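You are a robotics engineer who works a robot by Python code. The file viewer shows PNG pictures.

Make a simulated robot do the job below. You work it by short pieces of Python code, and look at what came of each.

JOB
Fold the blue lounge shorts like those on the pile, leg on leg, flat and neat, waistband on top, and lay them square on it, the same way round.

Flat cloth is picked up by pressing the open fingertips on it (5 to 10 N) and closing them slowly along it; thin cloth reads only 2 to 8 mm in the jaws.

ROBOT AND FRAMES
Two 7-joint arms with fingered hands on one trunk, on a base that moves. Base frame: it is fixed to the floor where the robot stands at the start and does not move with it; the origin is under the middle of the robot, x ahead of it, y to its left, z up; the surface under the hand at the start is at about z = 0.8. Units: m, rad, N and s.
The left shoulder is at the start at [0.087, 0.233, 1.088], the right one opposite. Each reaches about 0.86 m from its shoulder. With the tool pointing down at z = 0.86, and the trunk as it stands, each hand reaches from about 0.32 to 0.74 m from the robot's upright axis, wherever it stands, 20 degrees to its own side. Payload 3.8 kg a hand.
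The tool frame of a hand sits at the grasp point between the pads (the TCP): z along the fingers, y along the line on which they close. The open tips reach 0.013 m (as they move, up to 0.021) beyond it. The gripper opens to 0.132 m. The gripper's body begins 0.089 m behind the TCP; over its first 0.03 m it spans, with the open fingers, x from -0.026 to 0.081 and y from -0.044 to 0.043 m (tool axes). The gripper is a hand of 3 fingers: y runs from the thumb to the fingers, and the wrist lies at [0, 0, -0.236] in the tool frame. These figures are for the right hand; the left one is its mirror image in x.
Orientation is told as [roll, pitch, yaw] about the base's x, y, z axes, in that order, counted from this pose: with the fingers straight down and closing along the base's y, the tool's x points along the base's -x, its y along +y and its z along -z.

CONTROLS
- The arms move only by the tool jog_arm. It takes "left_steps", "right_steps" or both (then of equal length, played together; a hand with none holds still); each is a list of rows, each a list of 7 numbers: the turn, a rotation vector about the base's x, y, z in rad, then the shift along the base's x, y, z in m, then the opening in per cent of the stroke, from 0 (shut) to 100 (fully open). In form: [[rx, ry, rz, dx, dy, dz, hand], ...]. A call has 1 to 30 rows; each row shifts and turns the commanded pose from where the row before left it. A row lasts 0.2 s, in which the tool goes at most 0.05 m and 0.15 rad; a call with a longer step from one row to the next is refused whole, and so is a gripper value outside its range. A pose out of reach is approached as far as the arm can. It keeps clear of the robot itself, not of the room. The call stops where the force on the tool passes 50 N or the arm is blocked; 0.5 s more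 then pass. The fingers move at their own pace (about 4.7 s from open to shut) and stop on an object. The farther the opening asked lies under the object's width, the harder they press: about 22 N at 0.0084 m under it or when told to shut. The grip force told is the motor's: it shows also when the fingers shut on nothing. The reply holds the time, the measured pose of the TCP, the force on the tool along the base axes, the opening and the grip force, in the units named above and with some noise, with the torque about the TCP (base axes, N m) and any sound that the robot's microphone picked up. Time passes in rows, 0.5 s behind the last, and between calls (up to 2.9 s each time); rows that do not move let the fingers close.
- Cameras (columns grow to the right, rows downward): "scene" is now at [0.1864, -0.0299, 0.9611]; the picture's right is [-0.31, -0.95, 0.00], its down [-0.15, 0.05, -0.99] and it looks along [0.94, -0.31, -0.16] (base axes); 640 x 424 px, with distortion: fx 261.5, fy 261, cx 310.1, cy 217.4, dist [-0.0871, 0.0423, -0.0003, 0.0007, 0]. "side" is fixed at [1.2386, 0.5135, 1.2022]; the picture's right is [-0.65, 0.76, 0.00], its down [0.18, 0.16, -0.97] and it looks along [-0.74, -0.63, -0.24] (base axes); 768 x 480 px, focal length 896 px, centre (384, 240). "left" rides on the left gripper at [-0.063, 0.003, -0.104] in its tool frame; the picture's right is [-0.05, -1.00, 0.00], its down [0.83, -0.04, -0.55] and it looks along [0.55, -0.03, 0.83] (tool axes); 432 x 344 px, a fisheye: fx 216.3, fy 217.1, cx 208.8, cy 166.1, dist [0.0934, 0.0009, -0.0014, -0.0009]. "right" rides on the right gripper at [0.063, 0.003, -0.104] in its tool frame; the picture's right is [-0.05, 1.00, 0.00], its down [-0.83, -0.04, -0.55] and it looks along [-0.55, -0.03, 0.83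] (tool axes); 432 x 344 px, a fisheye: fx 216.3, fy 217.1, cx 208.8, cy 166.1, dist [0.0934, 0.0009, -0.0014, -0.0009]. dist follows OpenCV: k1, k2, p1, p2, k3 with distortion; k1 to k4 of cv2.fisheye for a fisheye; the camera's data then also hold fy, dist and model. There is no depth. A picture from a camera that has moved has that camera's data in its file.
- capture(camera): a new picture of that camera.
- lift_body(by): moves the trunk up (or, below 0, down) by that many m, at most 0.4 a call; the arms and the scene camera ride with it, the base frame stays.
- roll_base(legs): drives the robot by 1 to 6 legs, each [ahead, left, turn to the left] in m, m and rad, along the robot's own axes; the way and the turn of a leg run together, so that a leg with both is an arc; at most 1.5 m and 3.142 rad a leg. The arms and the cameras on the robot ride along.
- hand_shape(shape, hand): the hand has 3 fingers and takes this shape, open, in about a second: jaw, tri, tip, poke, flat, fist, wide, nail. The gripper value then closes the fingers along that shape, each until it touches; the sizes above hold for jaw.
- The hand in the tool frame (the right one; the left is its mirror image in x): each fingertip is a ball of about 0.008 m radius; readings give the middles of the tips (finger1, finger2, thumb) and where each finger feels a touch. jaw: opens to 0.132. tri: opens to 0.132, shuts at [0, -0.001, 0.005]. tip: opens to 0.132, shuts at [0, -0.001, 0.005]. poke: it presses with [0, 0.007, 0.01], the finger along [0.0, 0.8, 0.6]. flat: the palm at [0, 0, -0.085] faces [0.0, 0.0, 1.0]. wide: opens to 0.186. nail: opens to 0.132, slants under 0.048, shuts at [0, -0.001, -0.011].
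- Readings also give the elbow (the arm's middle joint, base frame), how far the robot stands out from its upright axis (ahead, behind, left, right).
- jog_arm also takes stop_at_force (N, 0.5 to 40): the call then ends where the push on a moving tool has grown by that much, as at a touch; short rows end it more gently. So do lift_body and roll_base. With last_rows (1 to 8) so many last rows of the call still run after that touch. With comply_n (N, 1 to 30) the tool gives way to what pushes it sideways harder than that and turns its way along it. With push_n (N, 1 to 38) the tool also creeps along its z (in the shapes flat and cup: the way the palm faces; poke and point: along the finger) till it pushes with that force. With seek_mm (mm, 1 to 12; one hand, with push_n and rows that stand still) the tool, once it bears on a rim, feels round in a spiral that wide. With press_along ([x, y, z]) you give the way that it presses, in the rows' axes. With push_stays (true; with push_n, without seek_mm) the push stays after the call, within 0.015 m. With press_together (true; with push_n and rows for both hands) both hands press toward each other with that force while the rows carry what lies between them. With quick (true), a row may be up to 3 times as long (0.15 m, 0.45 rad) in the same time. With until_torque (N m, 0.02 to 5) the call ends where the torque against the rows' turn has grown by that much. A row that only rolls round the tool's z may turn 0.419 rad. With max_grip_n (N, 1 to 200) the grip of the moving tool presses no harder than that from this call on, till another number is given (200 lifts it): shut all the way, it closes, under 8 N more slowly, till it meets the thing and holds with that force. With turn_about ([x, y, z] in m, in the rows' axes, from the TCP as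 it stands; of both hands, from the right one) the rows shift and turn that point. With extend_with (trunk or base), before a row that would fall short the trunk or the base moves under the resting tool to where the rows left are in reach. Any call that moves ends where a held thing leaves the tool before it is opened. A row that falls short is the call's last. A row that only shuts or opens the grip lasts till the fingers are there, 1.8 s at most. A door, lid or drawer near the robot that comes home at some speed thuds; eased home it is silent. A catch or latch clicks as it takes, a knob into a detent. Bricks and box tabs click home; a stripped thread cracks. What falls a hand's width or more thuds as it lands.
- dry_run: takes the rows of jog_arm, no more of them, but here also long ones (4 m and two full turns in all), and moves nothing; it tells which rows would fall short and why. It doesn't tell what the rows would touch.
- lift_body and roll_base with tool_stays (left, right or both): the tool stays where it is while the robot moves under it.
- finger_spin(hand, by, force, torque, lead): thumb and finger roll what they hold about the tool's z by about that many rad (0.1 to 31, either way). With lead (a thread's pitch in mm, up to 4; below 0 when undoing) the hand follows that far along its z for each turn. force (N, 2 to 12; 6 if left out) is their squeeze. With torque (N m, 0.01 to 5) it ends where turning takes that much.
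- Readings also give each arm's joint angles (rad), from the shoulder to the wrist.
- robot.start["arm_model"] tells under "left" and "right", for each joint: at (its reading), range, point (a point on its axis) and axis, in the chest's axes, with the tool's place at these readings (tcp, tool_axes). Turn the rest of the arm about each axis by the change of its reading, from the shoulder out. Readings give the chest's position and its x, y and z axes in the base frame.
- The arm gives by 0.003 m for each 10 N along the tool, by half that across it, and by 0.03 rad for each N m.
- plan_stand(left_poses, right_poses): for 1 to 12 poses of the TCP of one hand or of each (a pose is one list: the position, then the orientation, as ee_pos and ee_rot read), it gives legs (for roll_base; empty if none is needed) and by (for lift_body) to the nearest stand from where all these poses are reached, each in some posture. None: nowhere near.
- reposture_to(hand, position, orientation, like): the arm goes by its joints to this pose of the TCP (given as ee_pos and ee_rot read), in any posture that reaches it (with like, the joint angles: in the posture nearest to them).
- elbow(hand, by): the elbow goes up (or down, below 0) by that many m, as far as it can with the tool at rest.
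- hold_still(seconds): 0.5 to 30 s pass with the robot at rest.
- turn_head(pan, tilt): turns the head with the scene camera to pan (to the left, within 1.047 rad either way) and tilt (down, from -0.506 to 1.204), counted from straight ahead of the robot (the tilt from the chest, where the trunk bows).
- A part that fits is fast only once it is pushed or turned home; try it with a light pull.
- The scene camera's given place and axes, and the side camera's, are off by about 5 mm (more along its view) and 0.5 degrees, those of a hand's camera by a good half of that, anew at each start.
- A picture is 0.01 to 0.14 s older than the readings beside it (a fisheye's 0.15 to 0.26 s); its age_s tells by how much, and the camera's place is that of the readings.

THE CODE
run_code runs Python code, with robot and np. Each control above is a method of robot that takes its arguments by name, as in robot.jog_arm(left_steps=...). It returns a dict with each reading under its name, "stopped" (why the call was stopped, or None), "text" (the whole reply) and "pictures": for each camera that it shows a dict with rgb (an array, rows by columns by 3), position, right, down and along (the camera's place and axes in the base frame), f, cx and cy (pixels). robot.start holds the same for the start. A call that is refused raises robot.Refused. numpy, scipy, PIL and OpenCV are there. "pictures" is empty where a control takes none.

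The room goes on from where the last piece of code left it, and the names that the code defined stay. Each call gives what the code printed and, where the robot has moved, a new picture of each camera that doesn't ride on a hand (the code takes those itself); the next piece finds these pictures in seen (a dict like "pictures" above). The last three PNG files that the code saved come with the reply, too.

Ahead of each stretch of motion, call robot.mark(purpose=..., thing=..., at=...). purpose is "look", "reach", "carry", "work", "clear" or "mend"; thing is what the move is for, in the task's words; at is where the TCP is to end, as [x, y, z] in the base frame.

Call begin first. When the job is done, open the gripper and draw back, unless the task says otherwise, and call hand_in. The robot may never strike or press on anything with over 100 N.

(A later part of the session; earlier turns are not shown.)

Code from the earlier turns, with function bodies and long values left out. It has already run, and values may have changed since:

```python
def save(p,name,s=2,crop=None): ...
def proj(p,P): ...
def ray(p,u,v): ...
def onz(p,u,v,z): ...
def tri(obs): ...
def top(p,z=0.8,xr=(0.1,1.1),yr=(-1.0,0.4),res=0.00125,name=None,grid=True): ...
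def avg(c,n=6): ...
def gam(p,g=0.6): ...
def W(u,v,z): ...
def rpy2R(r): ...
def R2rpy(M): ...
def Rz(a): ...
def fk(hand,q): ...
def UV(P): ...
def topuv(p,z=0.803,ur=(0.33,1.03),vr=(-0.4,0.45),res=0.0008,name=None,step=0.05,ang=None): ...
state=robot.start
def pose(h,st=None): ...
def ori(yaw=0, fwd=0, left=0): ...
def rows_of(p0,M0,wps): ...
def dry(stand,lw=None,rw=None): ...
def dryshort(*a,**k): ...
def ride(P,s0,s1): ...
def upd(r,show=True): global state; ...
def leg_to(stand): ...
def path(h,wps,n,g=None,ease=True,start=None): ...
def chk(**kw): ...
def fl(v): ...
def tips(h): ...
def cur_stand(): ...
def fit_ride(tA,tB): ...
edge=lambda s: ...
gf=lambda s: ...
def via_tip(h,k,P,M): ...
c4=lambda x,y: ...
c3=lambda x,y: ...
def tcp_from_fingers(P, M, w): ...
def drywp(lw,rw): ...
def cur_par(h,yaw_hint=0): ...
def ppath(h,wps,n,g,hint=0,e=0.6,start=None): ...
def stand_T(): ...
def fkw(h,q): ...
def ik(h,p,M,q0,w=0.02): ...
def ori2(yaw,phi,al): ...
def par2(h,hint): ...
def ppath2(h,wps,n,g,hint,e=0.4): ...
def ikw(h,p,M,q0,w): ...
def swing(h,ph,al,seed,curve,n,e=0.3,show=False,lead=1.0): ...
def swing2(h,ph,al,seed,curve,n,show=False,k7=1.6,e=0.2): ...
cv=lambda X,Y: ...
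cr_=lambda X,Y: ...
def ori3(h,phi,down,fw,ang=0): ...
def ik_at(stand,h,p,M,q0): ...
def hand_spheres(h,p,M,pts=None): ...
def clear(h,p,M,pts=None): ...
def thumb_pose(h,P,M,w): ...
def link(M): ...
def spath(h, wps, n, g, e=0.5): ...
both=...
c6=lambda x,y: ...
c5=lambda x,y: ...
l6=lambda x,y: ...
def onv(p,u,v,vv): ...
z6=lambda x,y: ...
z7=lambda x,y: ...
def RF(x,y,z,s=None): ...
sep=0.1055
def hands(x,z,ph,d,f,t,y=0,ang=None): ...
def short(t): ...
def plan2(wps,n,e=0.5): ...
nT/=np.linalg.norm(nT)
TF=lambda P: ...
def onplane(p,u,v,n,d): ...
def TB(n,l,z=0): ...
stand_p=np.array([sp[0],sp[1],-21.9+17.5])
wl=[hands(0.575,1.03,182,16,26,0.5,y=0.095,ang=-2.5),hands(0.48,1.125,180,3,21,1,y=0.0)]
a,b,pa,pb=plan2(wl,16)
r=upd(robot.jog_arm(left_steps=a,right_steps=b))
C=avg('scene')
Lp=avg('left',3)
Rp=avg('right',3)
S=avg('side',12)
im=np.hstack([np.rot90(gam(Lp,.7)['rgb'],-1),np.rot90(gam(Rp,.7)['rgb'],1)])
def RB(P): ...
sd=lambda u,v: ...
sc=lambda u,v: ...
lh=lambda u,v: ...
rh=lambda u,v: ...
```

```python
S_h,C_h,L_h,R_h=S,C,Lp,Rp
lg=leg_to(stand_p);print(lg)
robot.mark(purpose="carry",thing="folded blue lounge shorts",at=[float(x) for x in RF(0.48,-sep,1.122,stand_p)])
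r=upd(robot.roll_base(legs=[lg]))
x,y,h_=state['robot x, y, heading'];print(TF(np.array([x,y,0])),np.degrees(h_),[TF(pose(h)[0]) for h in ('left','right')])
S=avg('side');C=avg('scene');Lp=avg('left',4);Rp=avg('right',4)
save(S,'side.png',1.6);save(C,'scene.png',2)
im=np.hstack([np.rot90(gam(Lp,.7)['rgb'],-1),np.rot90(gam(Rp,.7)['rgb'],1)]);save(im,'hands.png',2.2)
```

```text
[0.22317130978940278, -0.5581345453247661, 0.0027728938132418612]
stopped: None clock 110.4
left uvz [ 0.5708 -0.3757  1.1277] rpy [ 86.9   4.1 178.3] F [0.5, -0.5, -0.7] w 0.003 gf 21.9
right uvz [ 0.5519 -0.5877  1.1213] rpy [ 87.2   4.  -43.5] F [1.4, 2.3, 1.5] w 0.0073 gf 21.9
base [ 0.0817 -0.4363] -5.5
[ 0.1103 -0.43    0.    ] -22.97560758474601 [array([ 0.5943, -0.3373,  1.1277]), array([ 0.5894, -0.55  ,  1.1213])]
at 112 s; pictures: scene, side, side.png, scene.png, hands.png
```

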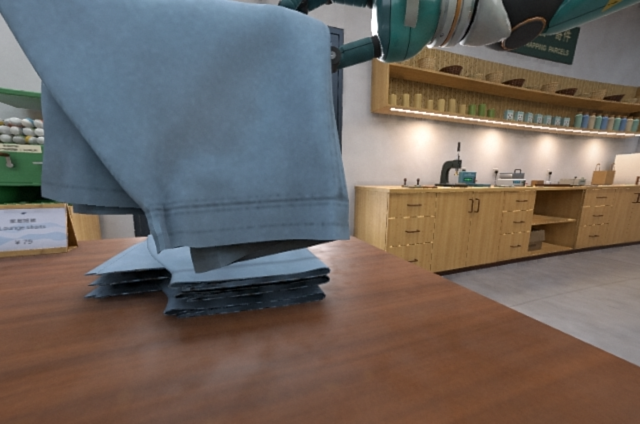

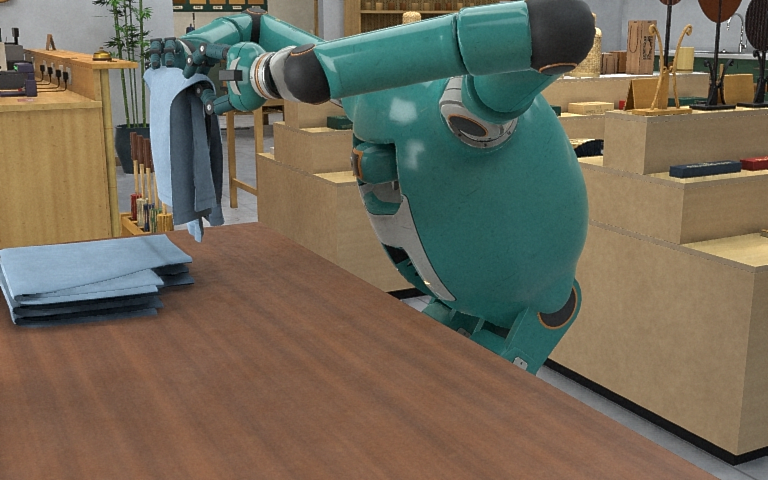

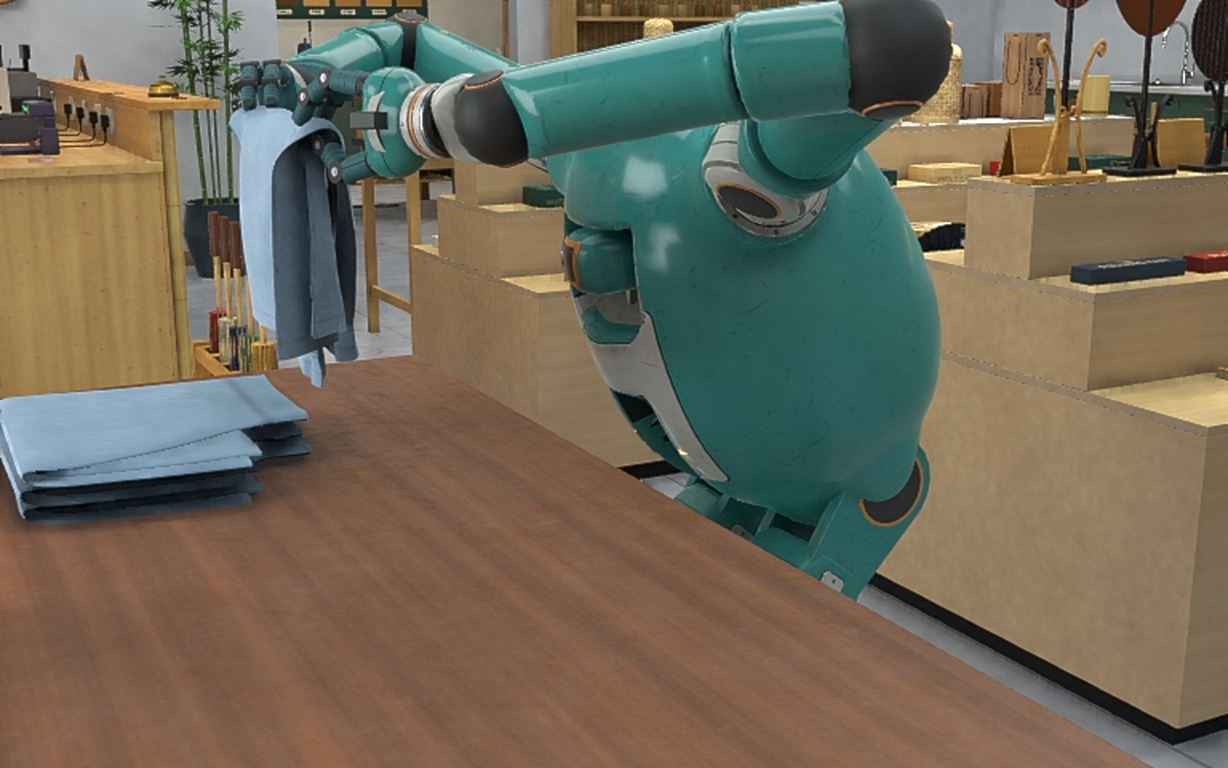

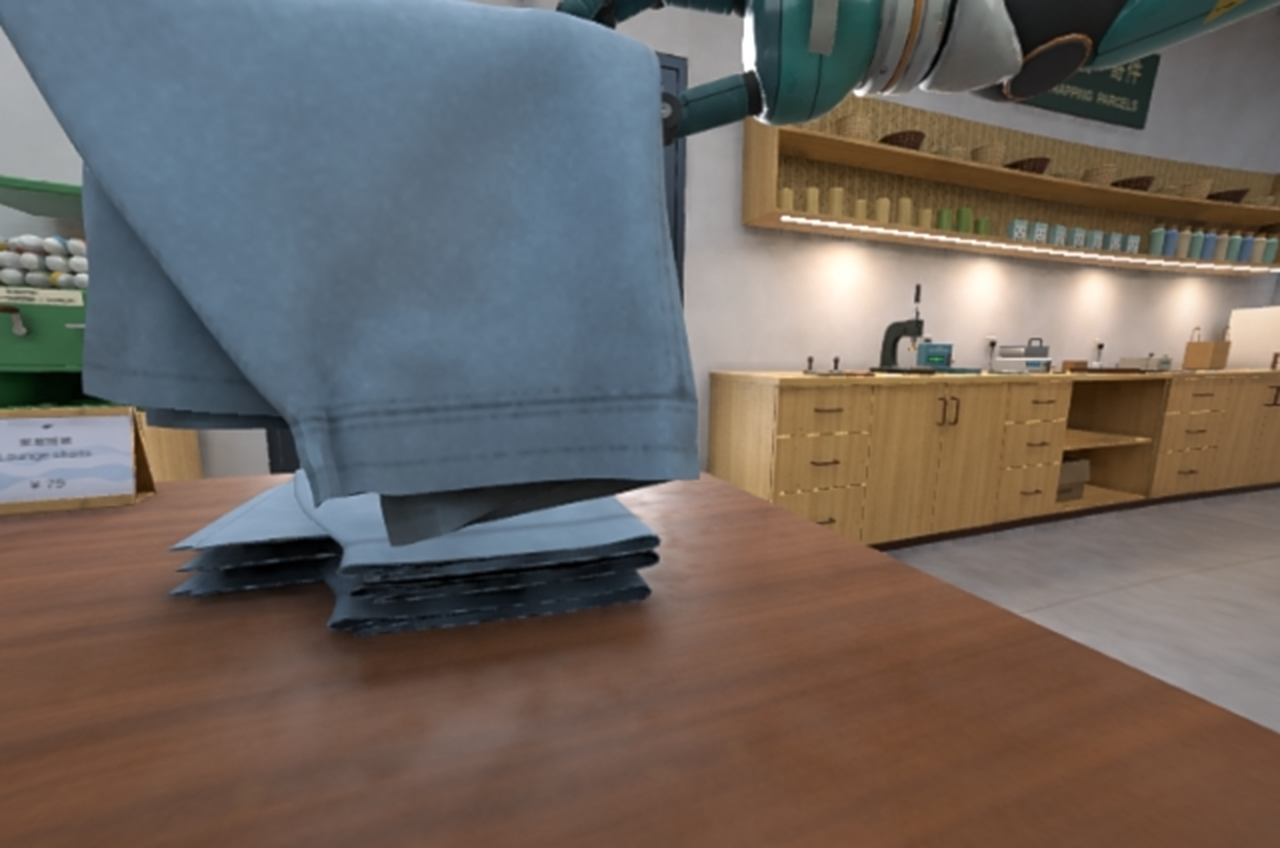

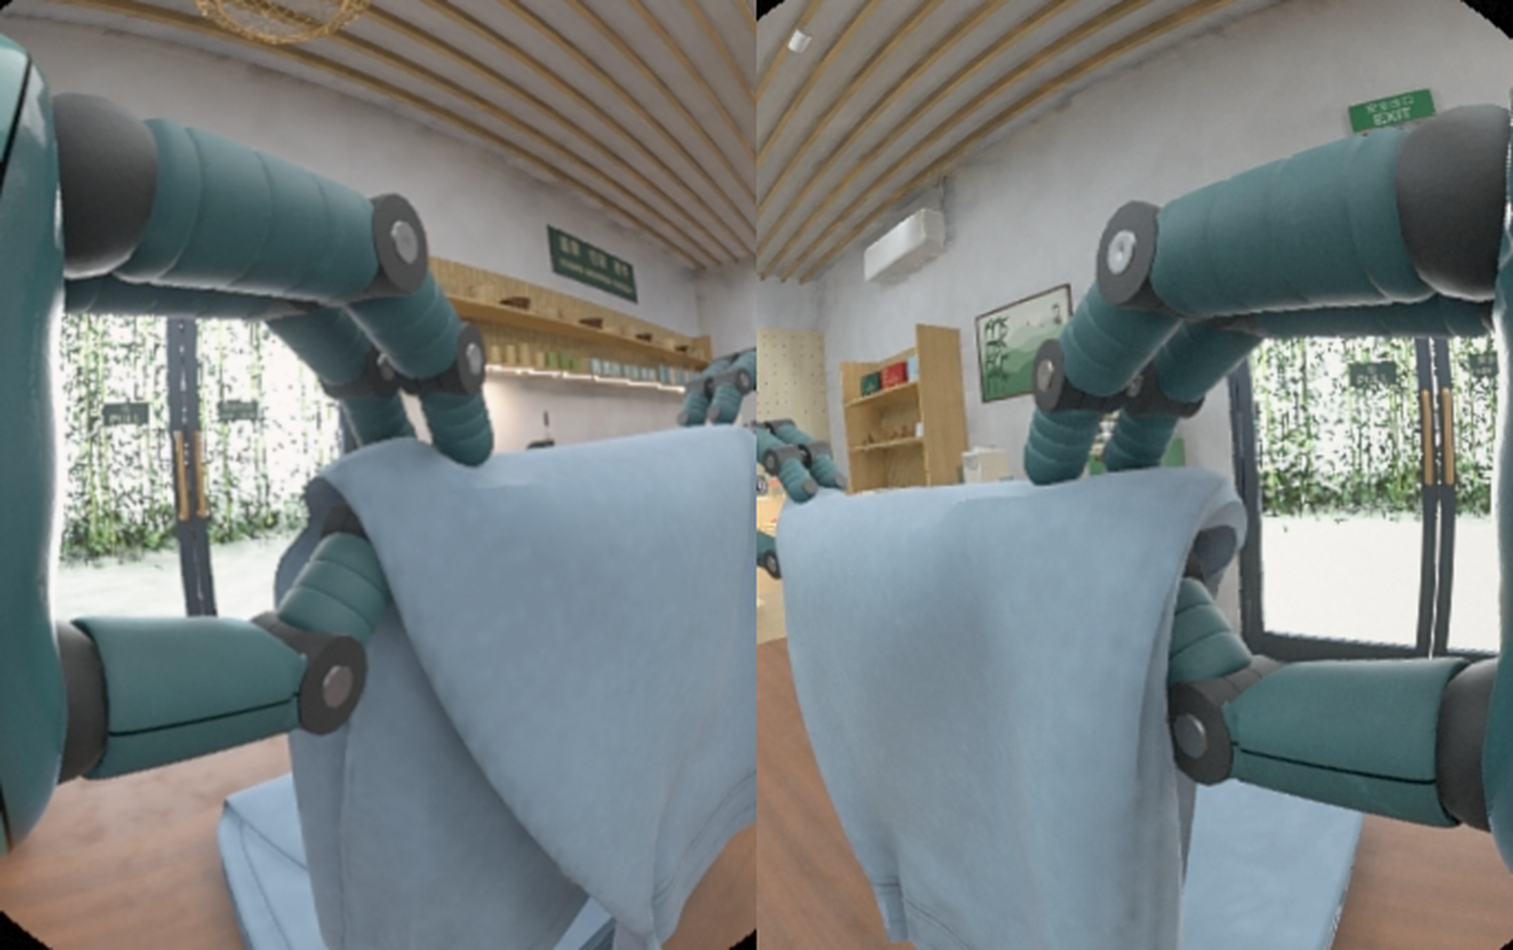

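```python
S=avg('side',12);S_p,C_p,L_p,R_p=S,C,Lp,Rp
sd=lambda u,v:(S,u/1.6-0.19,v/1.6-0.19);sc=lambda u,v:(C,u/2-.25,v/2-.25)
lh=lambda u,v:(Lp,v/2.2,343-u/2.2)
rh=lambda u,v:(Rp,431-v/2.2,u/2.2-344)
for name,obs in [('waist L',[sd(307,413),sc(340,567)]),('waist R',[sd(265,375),sc(659,538)]),('hem outer',[sd(261,452),sc(170,548)]),('hem outer b',[sd(243,430),sc(170,548)]),('fold L',[sd(22,472),lh(225,797)])]:
    X,e=tri(obs);print(name,TF(X),e,[TF(onz(*o,0.842)) for o in obs])
print('right edge',[TF(onz(*rh(*q),0.842)) for q in [(1362,817),(1350,870),(1330,945)]])
print('left edge',[TF(onz(*lh(*q),0.842)) for q in [(225,797),(290,775),(222,850),(245,945)]])
print('right edge sc',[TF(onz(*sc(*q),0.842)) for q in [(659,538),(640,517),(616,495)]])
save(gam(S,0.8),'side.png',5,crop=(0,170,260,340))
save(gam(C,0.8),'scene.png',5,crop=(60,200,360,330))
aT=np.arctan2(nT[1],nT[0])
im=np.hstack([topuv(gam(p,.8),0.842,(0.52,0.92),(-0.68,-0.24),0.0008,None,0.05,aT) for p in (S,C)])
im2=np.hstack([topuv(gam(p,.8),0.842,(0.52,0.92),(-0.68,-0.24),0.0008,None,0.05,aT) for p in (Lp,Rp)])
save(np.vstack([im,im2]),'top.png',1.2)
```

```text
waist L [ 0.5999 -0.4072  0.8414] [array([-0.7, -1. ]), array([-0.6,  1.7])] [array([ 0.6014, -0.3984,  0.842 ]), array([ 0.6031, -0.4074,  0.842 ])]
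waist R [ 0.5917 -0.596   0.8388] [array([-0.5, -1. ]), array([-0.3,  1.5])] [array([ 0.5963, -0.5747,  0.842 ]), array([ 0.5889, -0.5951,  0.842 ])]
hem outer [ 0.6727 -0.2979  0.8395] [array([-0.3, -0.4]), array([-0.2,  0.5])] [array([ 0.6749, -0.2874,  0.842 ]), array([ 0.6669, -0.3008,  0.842 ])]
hem outer b [ 0.6804 -0.3009  0.8492] [array([4.6, 7. ]), array([ 4.4, -9.1])] [array([ 0.6713, -0.3665,  0.842 ]), array([ 0.6669, -0.3008,  0.842 ])]
fold L [ 0.8654 -0.3375  0.8364] [array([0.8, 0.9]), array([-0.9,  0. ])] [array([ 0.8675, -0.323 ,  0.842 ]), array([ 0.856 , -0.3353,  0.842 ])]
right edge [array([ 0.8037, -0.605 ,  0.842 ]), array([ 0.7495, -0.6066,  0.842 ]), array([ 0.6879, -0.6087,  0.842 ])]
left edge [array([ 0.856 , -0.3353,  0.842 ]), array([ 0.8537, -0.3959,  0.842 ]), array([ 0.7979, -0.3123,  0.842 ]), array([ 0.7126, -0.2955,  0.842 ])]
right edge sc [array([ 0.5889, -0.5951,  0.842 ]), array([ 0.6327, -0.5994,  0.842 ]), array([ 0.6931, -0.602 ,  0.842 ])]
at 112 s; pictures: side.png, scene.png, top.png
```

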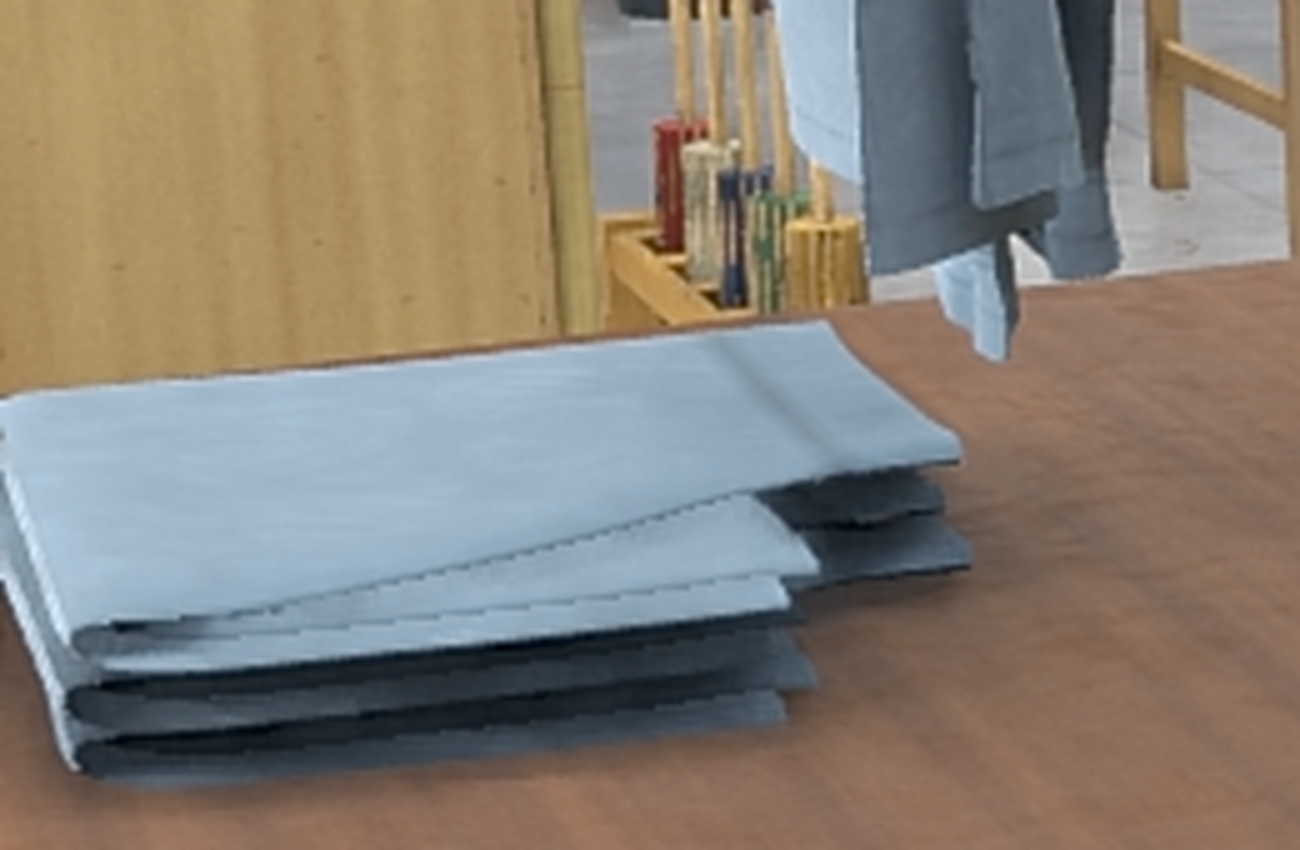

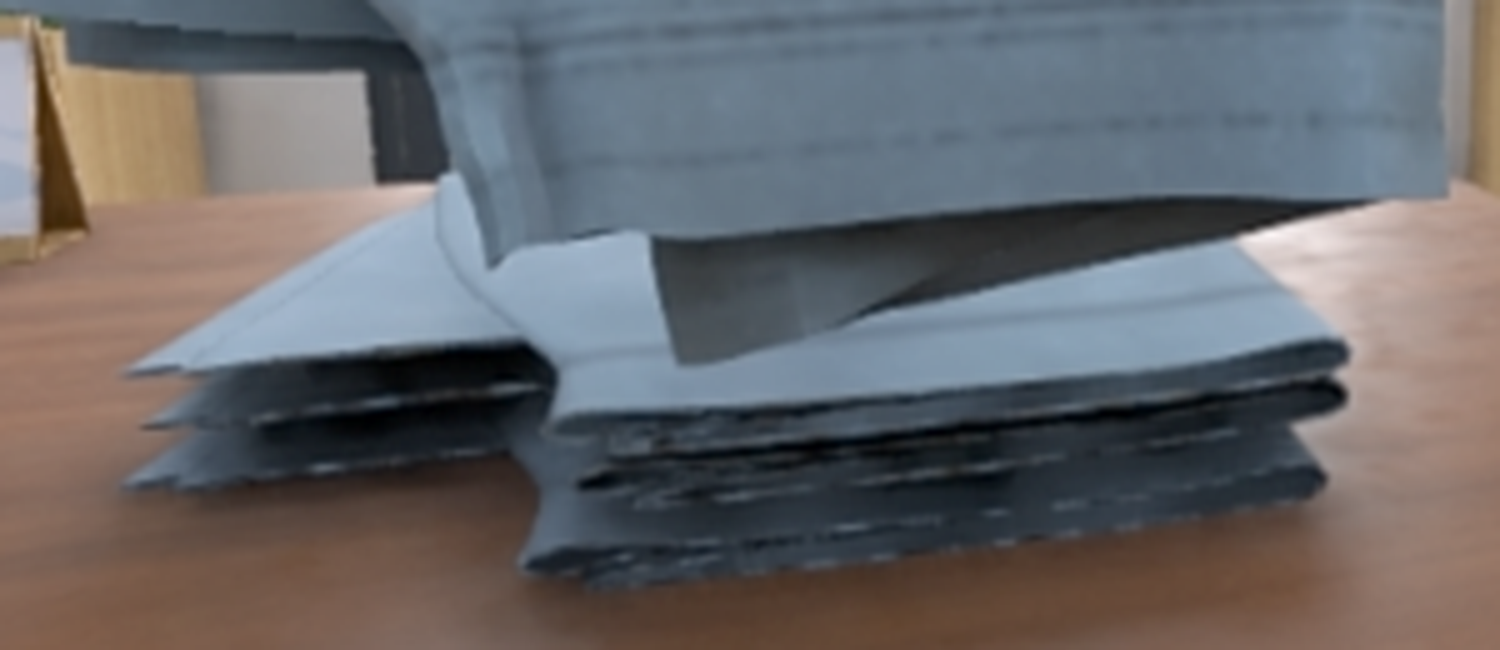

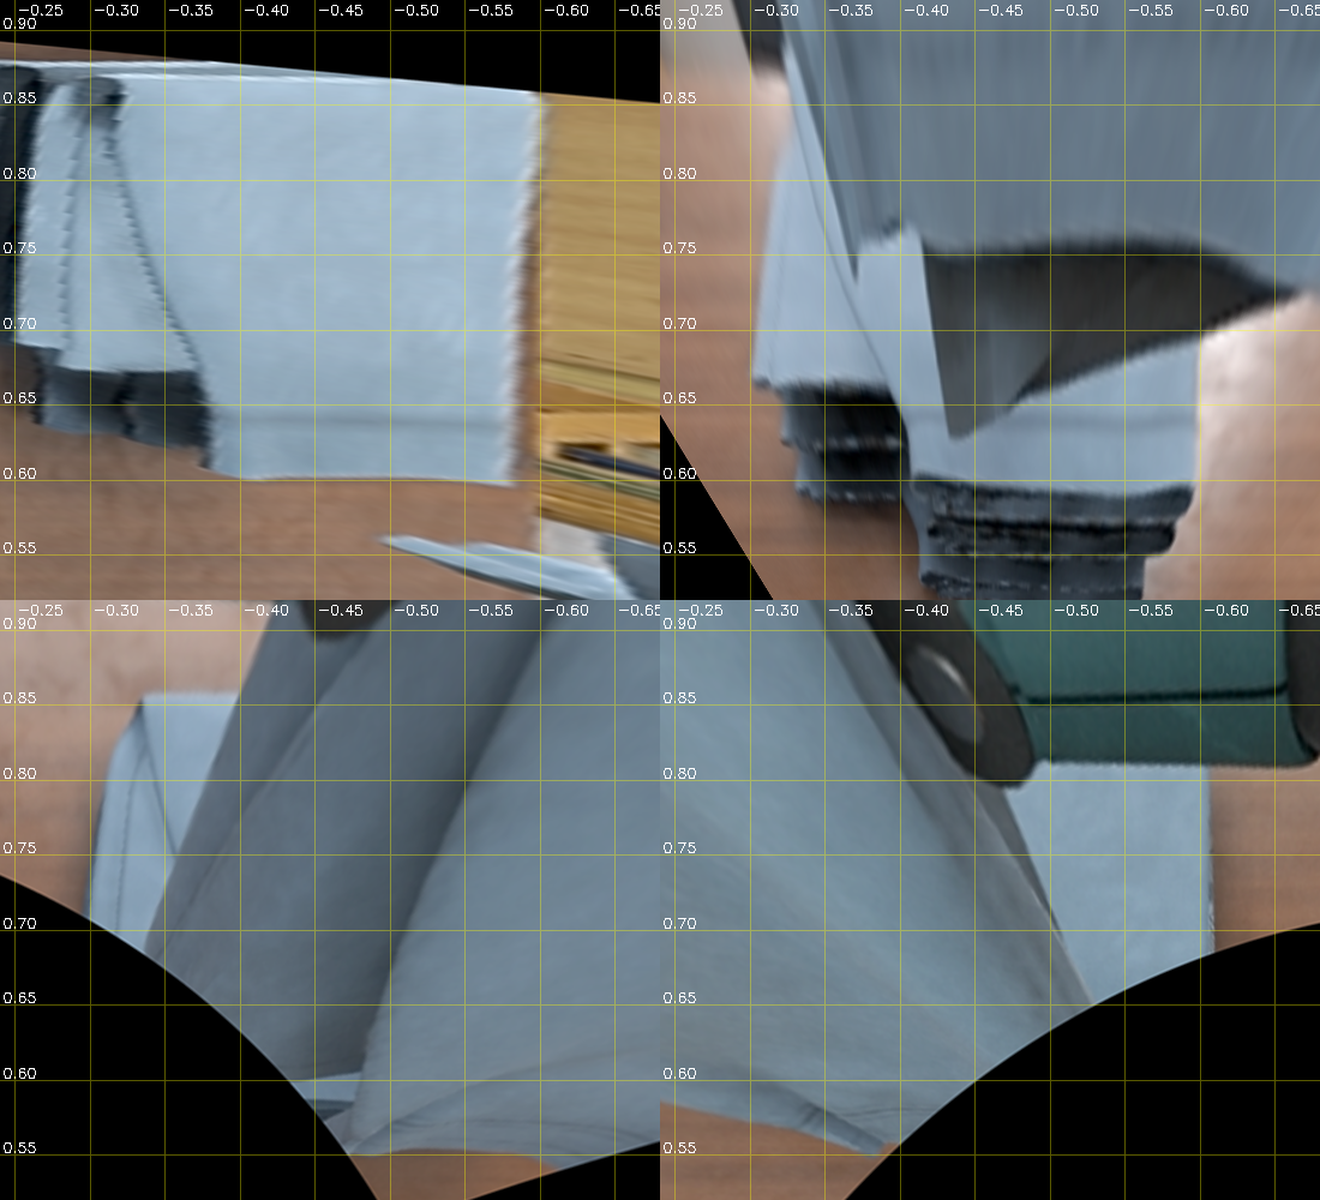

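```python
hd=cur_stand()[2];print(hd)
PILE={k:RB(TB(*v)) for k,v in dict(wL=(0.600,-0.407,0.842),wR=(0.592,-0.597,0.842),hem=(0.672,-0.298,0.842),fL=(0.862,-0.335,0.842),fR=(0.853,-0.606,0.842)).items()};print(PILE)
print([RB(pose(h)[0]) for h in ('left','right')])
n0=0.592-0.480
wl=[hands(0.592-n0,1.095,180,5,21.5,0.17,y=-0.001),hands(0.605-n0,1.068,180,7,22,0.33,y=-0.002),hands(0.635-n0,1.04,180,9,23,0.55,y=-0.003),hands(0.70-n0,0.99,180,14,25,1,y=-0.005)]
a,b,pa,pb=plan2(wl,13,0.3)
print([round(np.linalg.norm(p[0]-q[0]),4) for p,q in zip(pa,pb)])
if chk(left_steps=a,right_steps=b):
    robot.mark(purpose="carry",thing="folded blue lounge shorts onto the pile",at=[float(x) for x in RF(0.726,-0.01-sep,0.87)])
    r=upd(robot.jog_arm(left_steps=a,right_steps=b))
    def look(n=6):
        global S,C,Lp,Rp
        S=avg('side',n);C=avg('scene',n);Lp=avg('left',4);Rp=avg('right',4)
        save(gam(S,.8),'side.png',4,crop=(0,90,320,340));save(gam(C,.8),'scene.png',3.5,crop=(30,90,430,340))
        im=np.hstack([np.rot90(gam(Lp,.7)['rgb'],-1),np.rot90(gam(Rp,.7)['rgb'],1)]);save(im,'hands.png',2.2)
    look()
```

```text
-5.4756075847460135
{'wL': array([0.4888, 0.0375, 0.842 ]), 'wR': array([ 0.4865, -0.1527,  0.842 ]), 'hem': array([0.5576, 0.1486, 0.842 ]), 'fL': array([0.7486, 0.1172, 0.842 ]), 'fR': array([ 0.7476, -0.154 ,  0.842 ])}
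[array([0.4811, 0.107 , 1.1277]), array([ 0.4825, -0.1058,  1.1213])]
[np.float64(0.2125), np.float64(0.2117), np.float64(0.2108), np.float64(0.2109), np.float64(0.2111), np.float64(0.2111), np.float64(0.2111), np.float64(0.2111), np.float64(0.2111), np.float64(0.2111), np.float64(0.2111), np.float64(0.2111), np.float64(0.2111)]
left_steps max step 0.017 0.019
right_steps max step 0.017 0.019
every row is in reach
stopped: None clock 114.7
left uvz [ 0.6762 -0.3921  0.9936] rpy [  76.2    4.  -178.7] F [0.2, -0.1, -0.2] w 0.003 gf 21.6
right uvz [ 0.6561 -0.6024  0.9869] rpy [ 75.9   3.8 -49. ] F [1.3, 2.3, 1.8] w 0.0073 gf 22.1
base [ 0.0816 -0.4361] -5.5
at 115 s; pictures: scene, side, side.png, scene.png, hands.png
```

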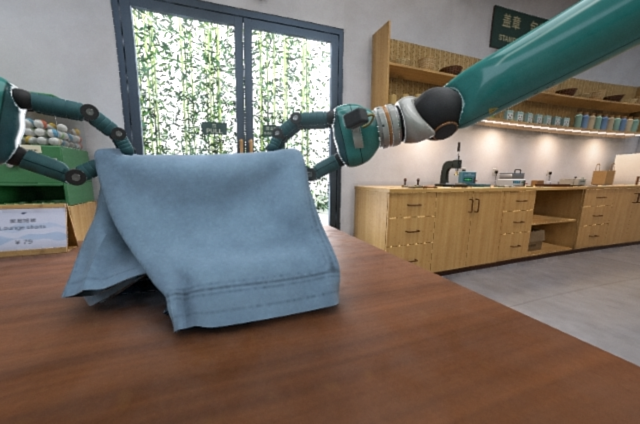

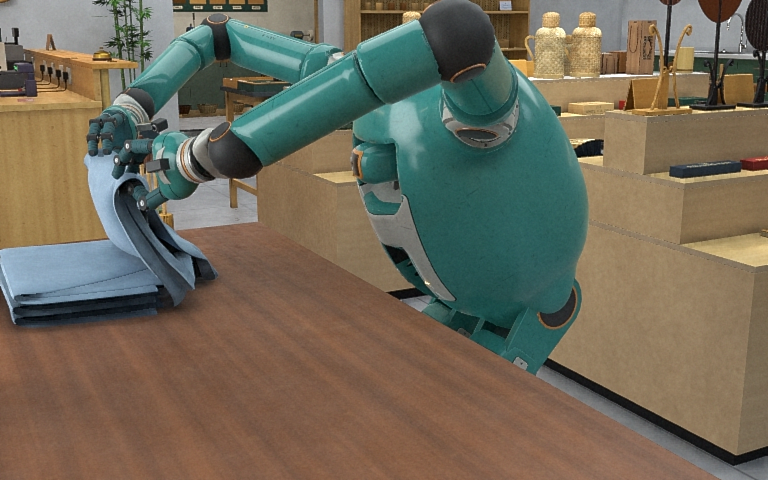

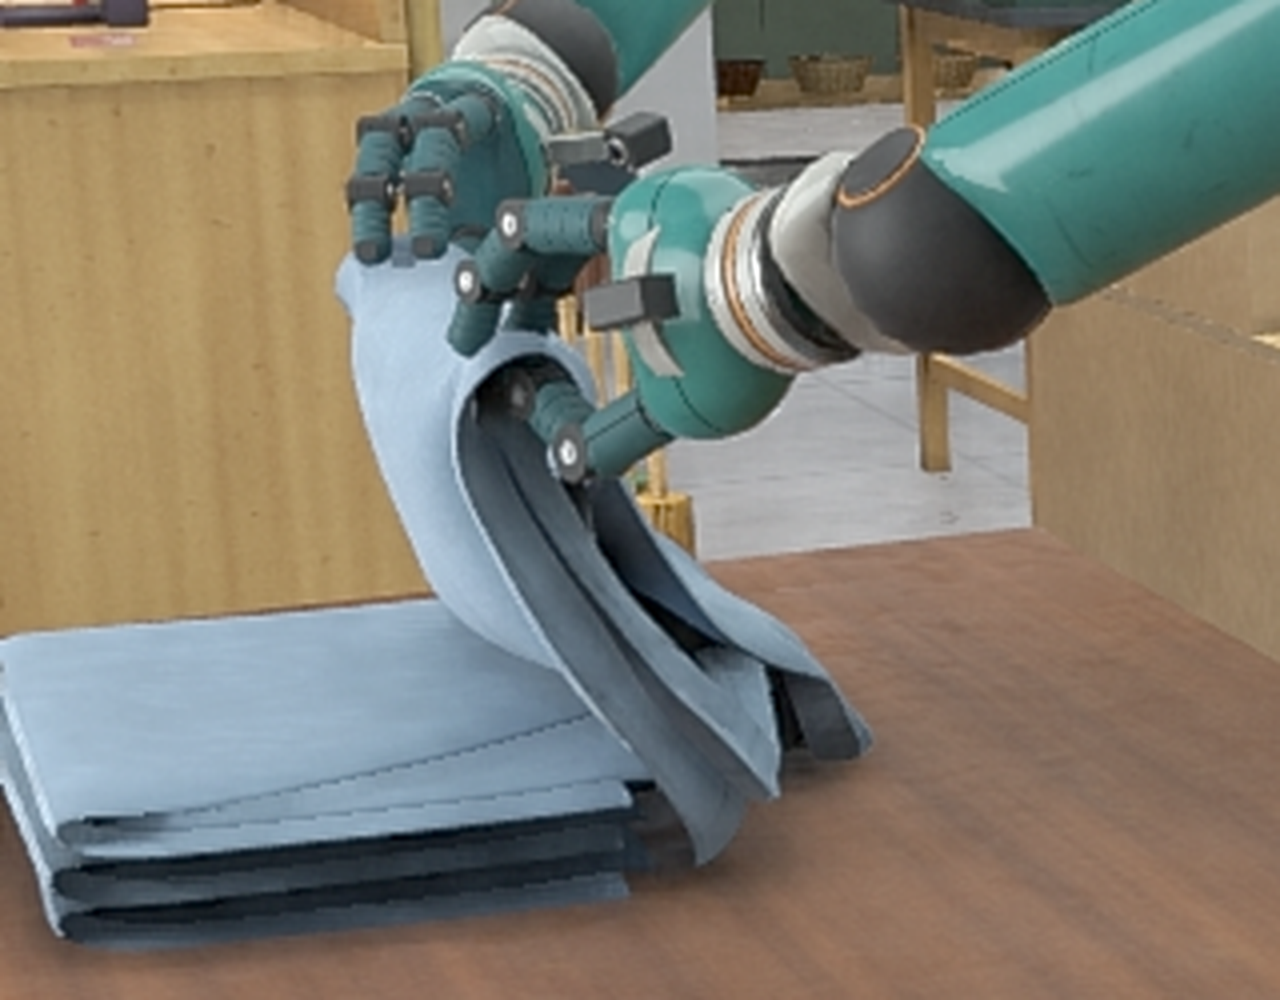

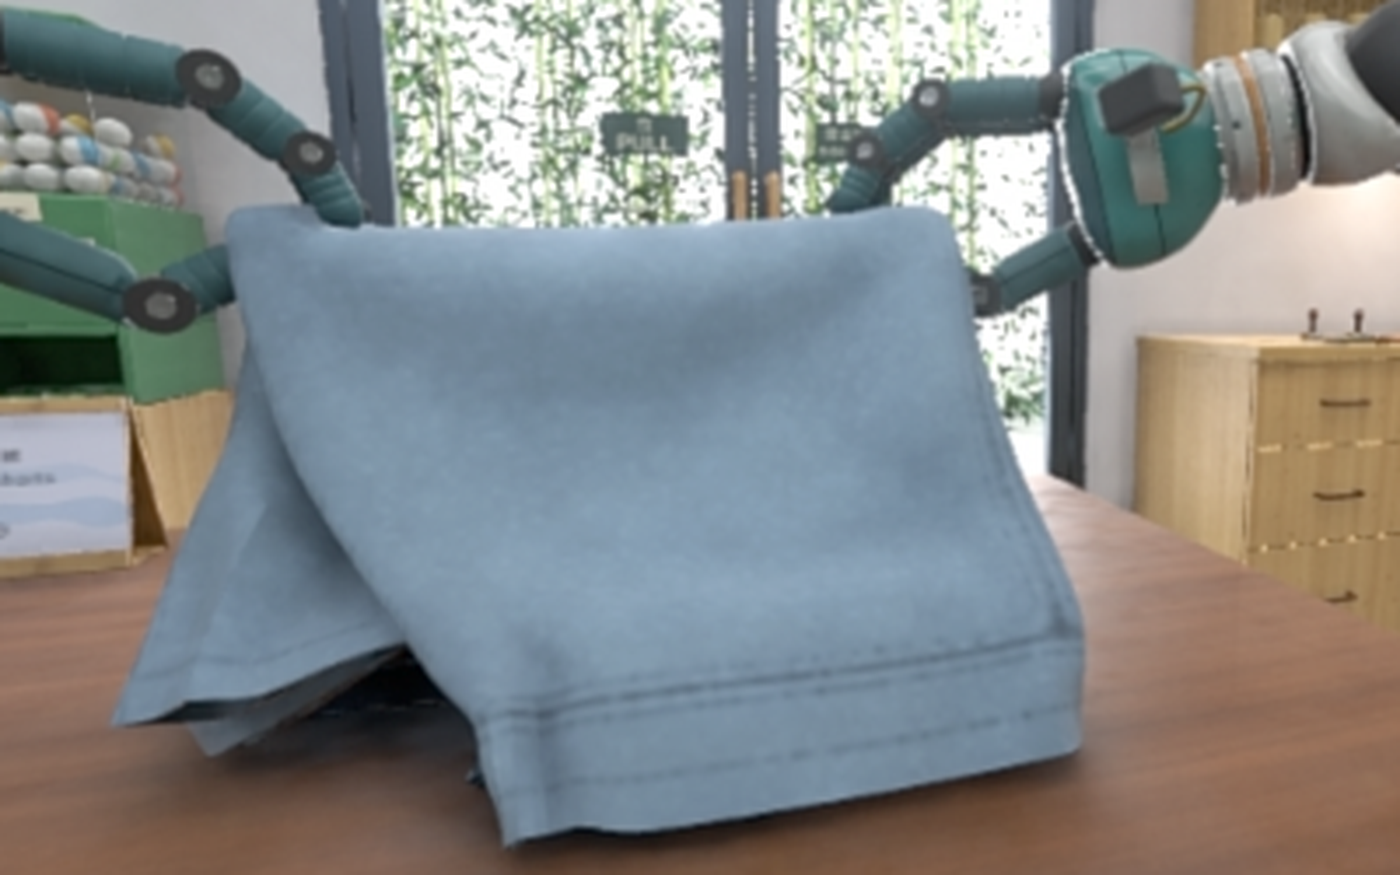

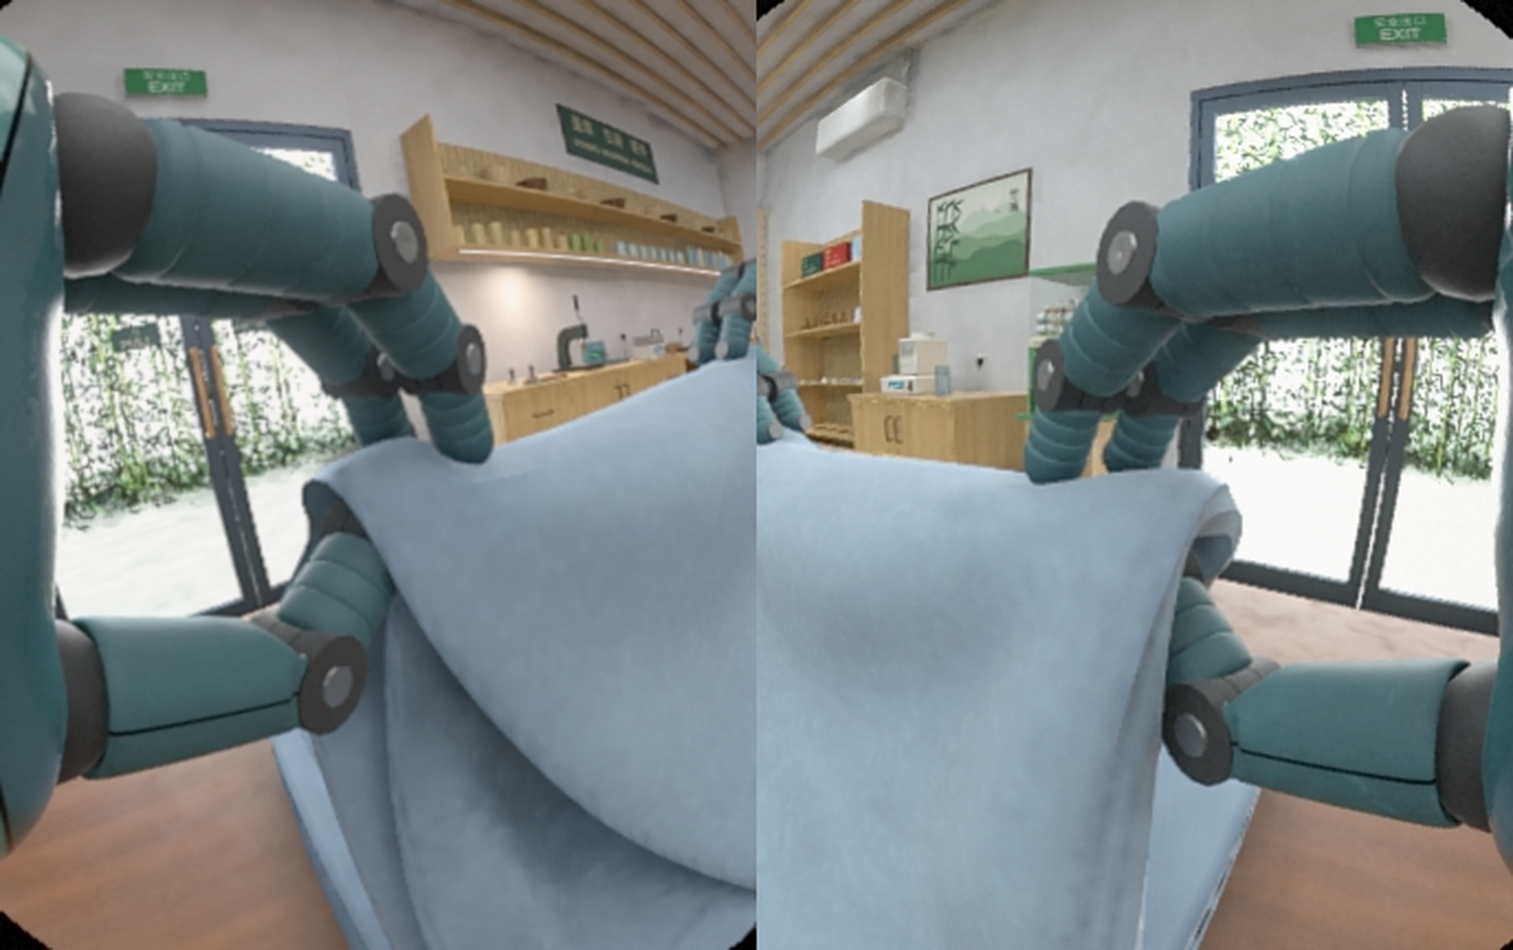

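```python
sd=lambda u,v:(S,u/4-.375,90+v/4-.375);sc=lambda u,v:(C,30+u/3.5-.36,90+v/3.5-.36)
for name,obs in [('outer waist L',[sd(862,755),sc(510,845)]),('inner hem',[sd(778,795),sc(112,722)]),('outer hem',[sd(700,862),sc(208,755)]),('inner waist?',[sd(795,745),sc(470,775)])]:
    X,e=tri(obs);print(name,RB(X),e)
print('waist R',[RB(onz(*sc(1080,750),z)) for z in (0.805,0.815,0.825)])
x,y,h_=state['robot x, y, heading'];ex=np.array([np.cos(h_),np.sin(h_),0]);ey=np.array([-np.sin(h_),np.cos(h_),0]);ob=np.array([x,y,0])
onx=lambda o,xx:RB(onplane(*o,ex,xx+ob@ex))
print('fold ends',[onx(sc(945,215),xx) for xx in (0.57,0.585)],[onx(sc(228,220),xx) for xx in (0.57,0.585)])
print('right edge',[onx(sc(1082,640),xx) for xx in (0.47,0.48,0.49)])
print([RB(pose(h)[0]) for h in ('left','right')])
```

```text
outer waist L [0.4521 0.0297 0.8023] [array([-1.3, -1.5]), array([-1.3,  3.2])]
inner hem [0.5169 0.1539 0.828 ] [array([-1.2, -1.4]), array([-1.6,  2.5])]
outer hem [0.5431 0.1426 0.8023] [array([-0.8, -0.8]), array([-0.8,  1.4])]
inner waist? [0.4815 0.0445 0.8128] [array([-0.6, -0.7]), array([-0.5,  1.4])]
waist R [array([ 0.4582, -0.1533,  0.805 ]), array([ 0.4409, -0.1454,  0.815 ]), array([ 0.4235, -0.1375,  0.825 ])]
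fold ends [array([ 0.57  , -0.1369,  0.9957]), array([ 0.585 , -0.1411,  0.9971])] [array([0.57  , 0.1251, 0.9899]), array([0.585 , 0.1312, 0.9911])]
right edge [array([ 0.47  , -0.1584,  0.8408]), array([ 0.48  , -0.163 ,  0.8366]), array([ 0.49  , -0.1675,  0.8323])]
[array([0.5877, 0.1006, 0.9936]), array([ 0.5877, -0.1107,  0.9869])]
at 115 s; pictures: none, as the robot has not moved
```

```python
wl=[hands(0.655,0.948,180,18,26,0.48,y=-0.009),hands(0.704,0.906,180,21,27,0.85,y=-0.012),hands(0.722,0.879,180,23,28,1,y=-0.013)]
a,b,pa,pb=plan2(wl,13,0.5)
if chk(left_steps=a,right_steps=b):
    r=upd(robot.jog_arm(left_steps=a,right_steps=b))
    print(r['left_joint angles'],r['right_joint angles'])
    look()
```

```text
left_steps max step 0.016 0.016
right_steps max step 0.016 0.016
every row is in reach
stopped: None clock 118.4
left uvz [ 0.8089 -0.4132  0.8839] rpy [  66.5    3.6 -176.7] F [-1.7, 1.5, 4.3] w 0.0026 gf 22.1
right uvz [ 0.7884 -0.623   0.8765] rpy [ 66.8   3.6 -52.7] F [0.1, 2.1, 1.8] w 0.0073 gf 21.8
base [ 0.0816 -0.4361] -5.5
[2.135, 0.956, -2.199, 1.197, -2.4, -0.609, -2.122] [2.059, 1.026, -2.1, 1.194, -2.529, -0.613, -1.937]
at 119 s; pictures: scene, side, side.png, scene.png, hands.png
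```

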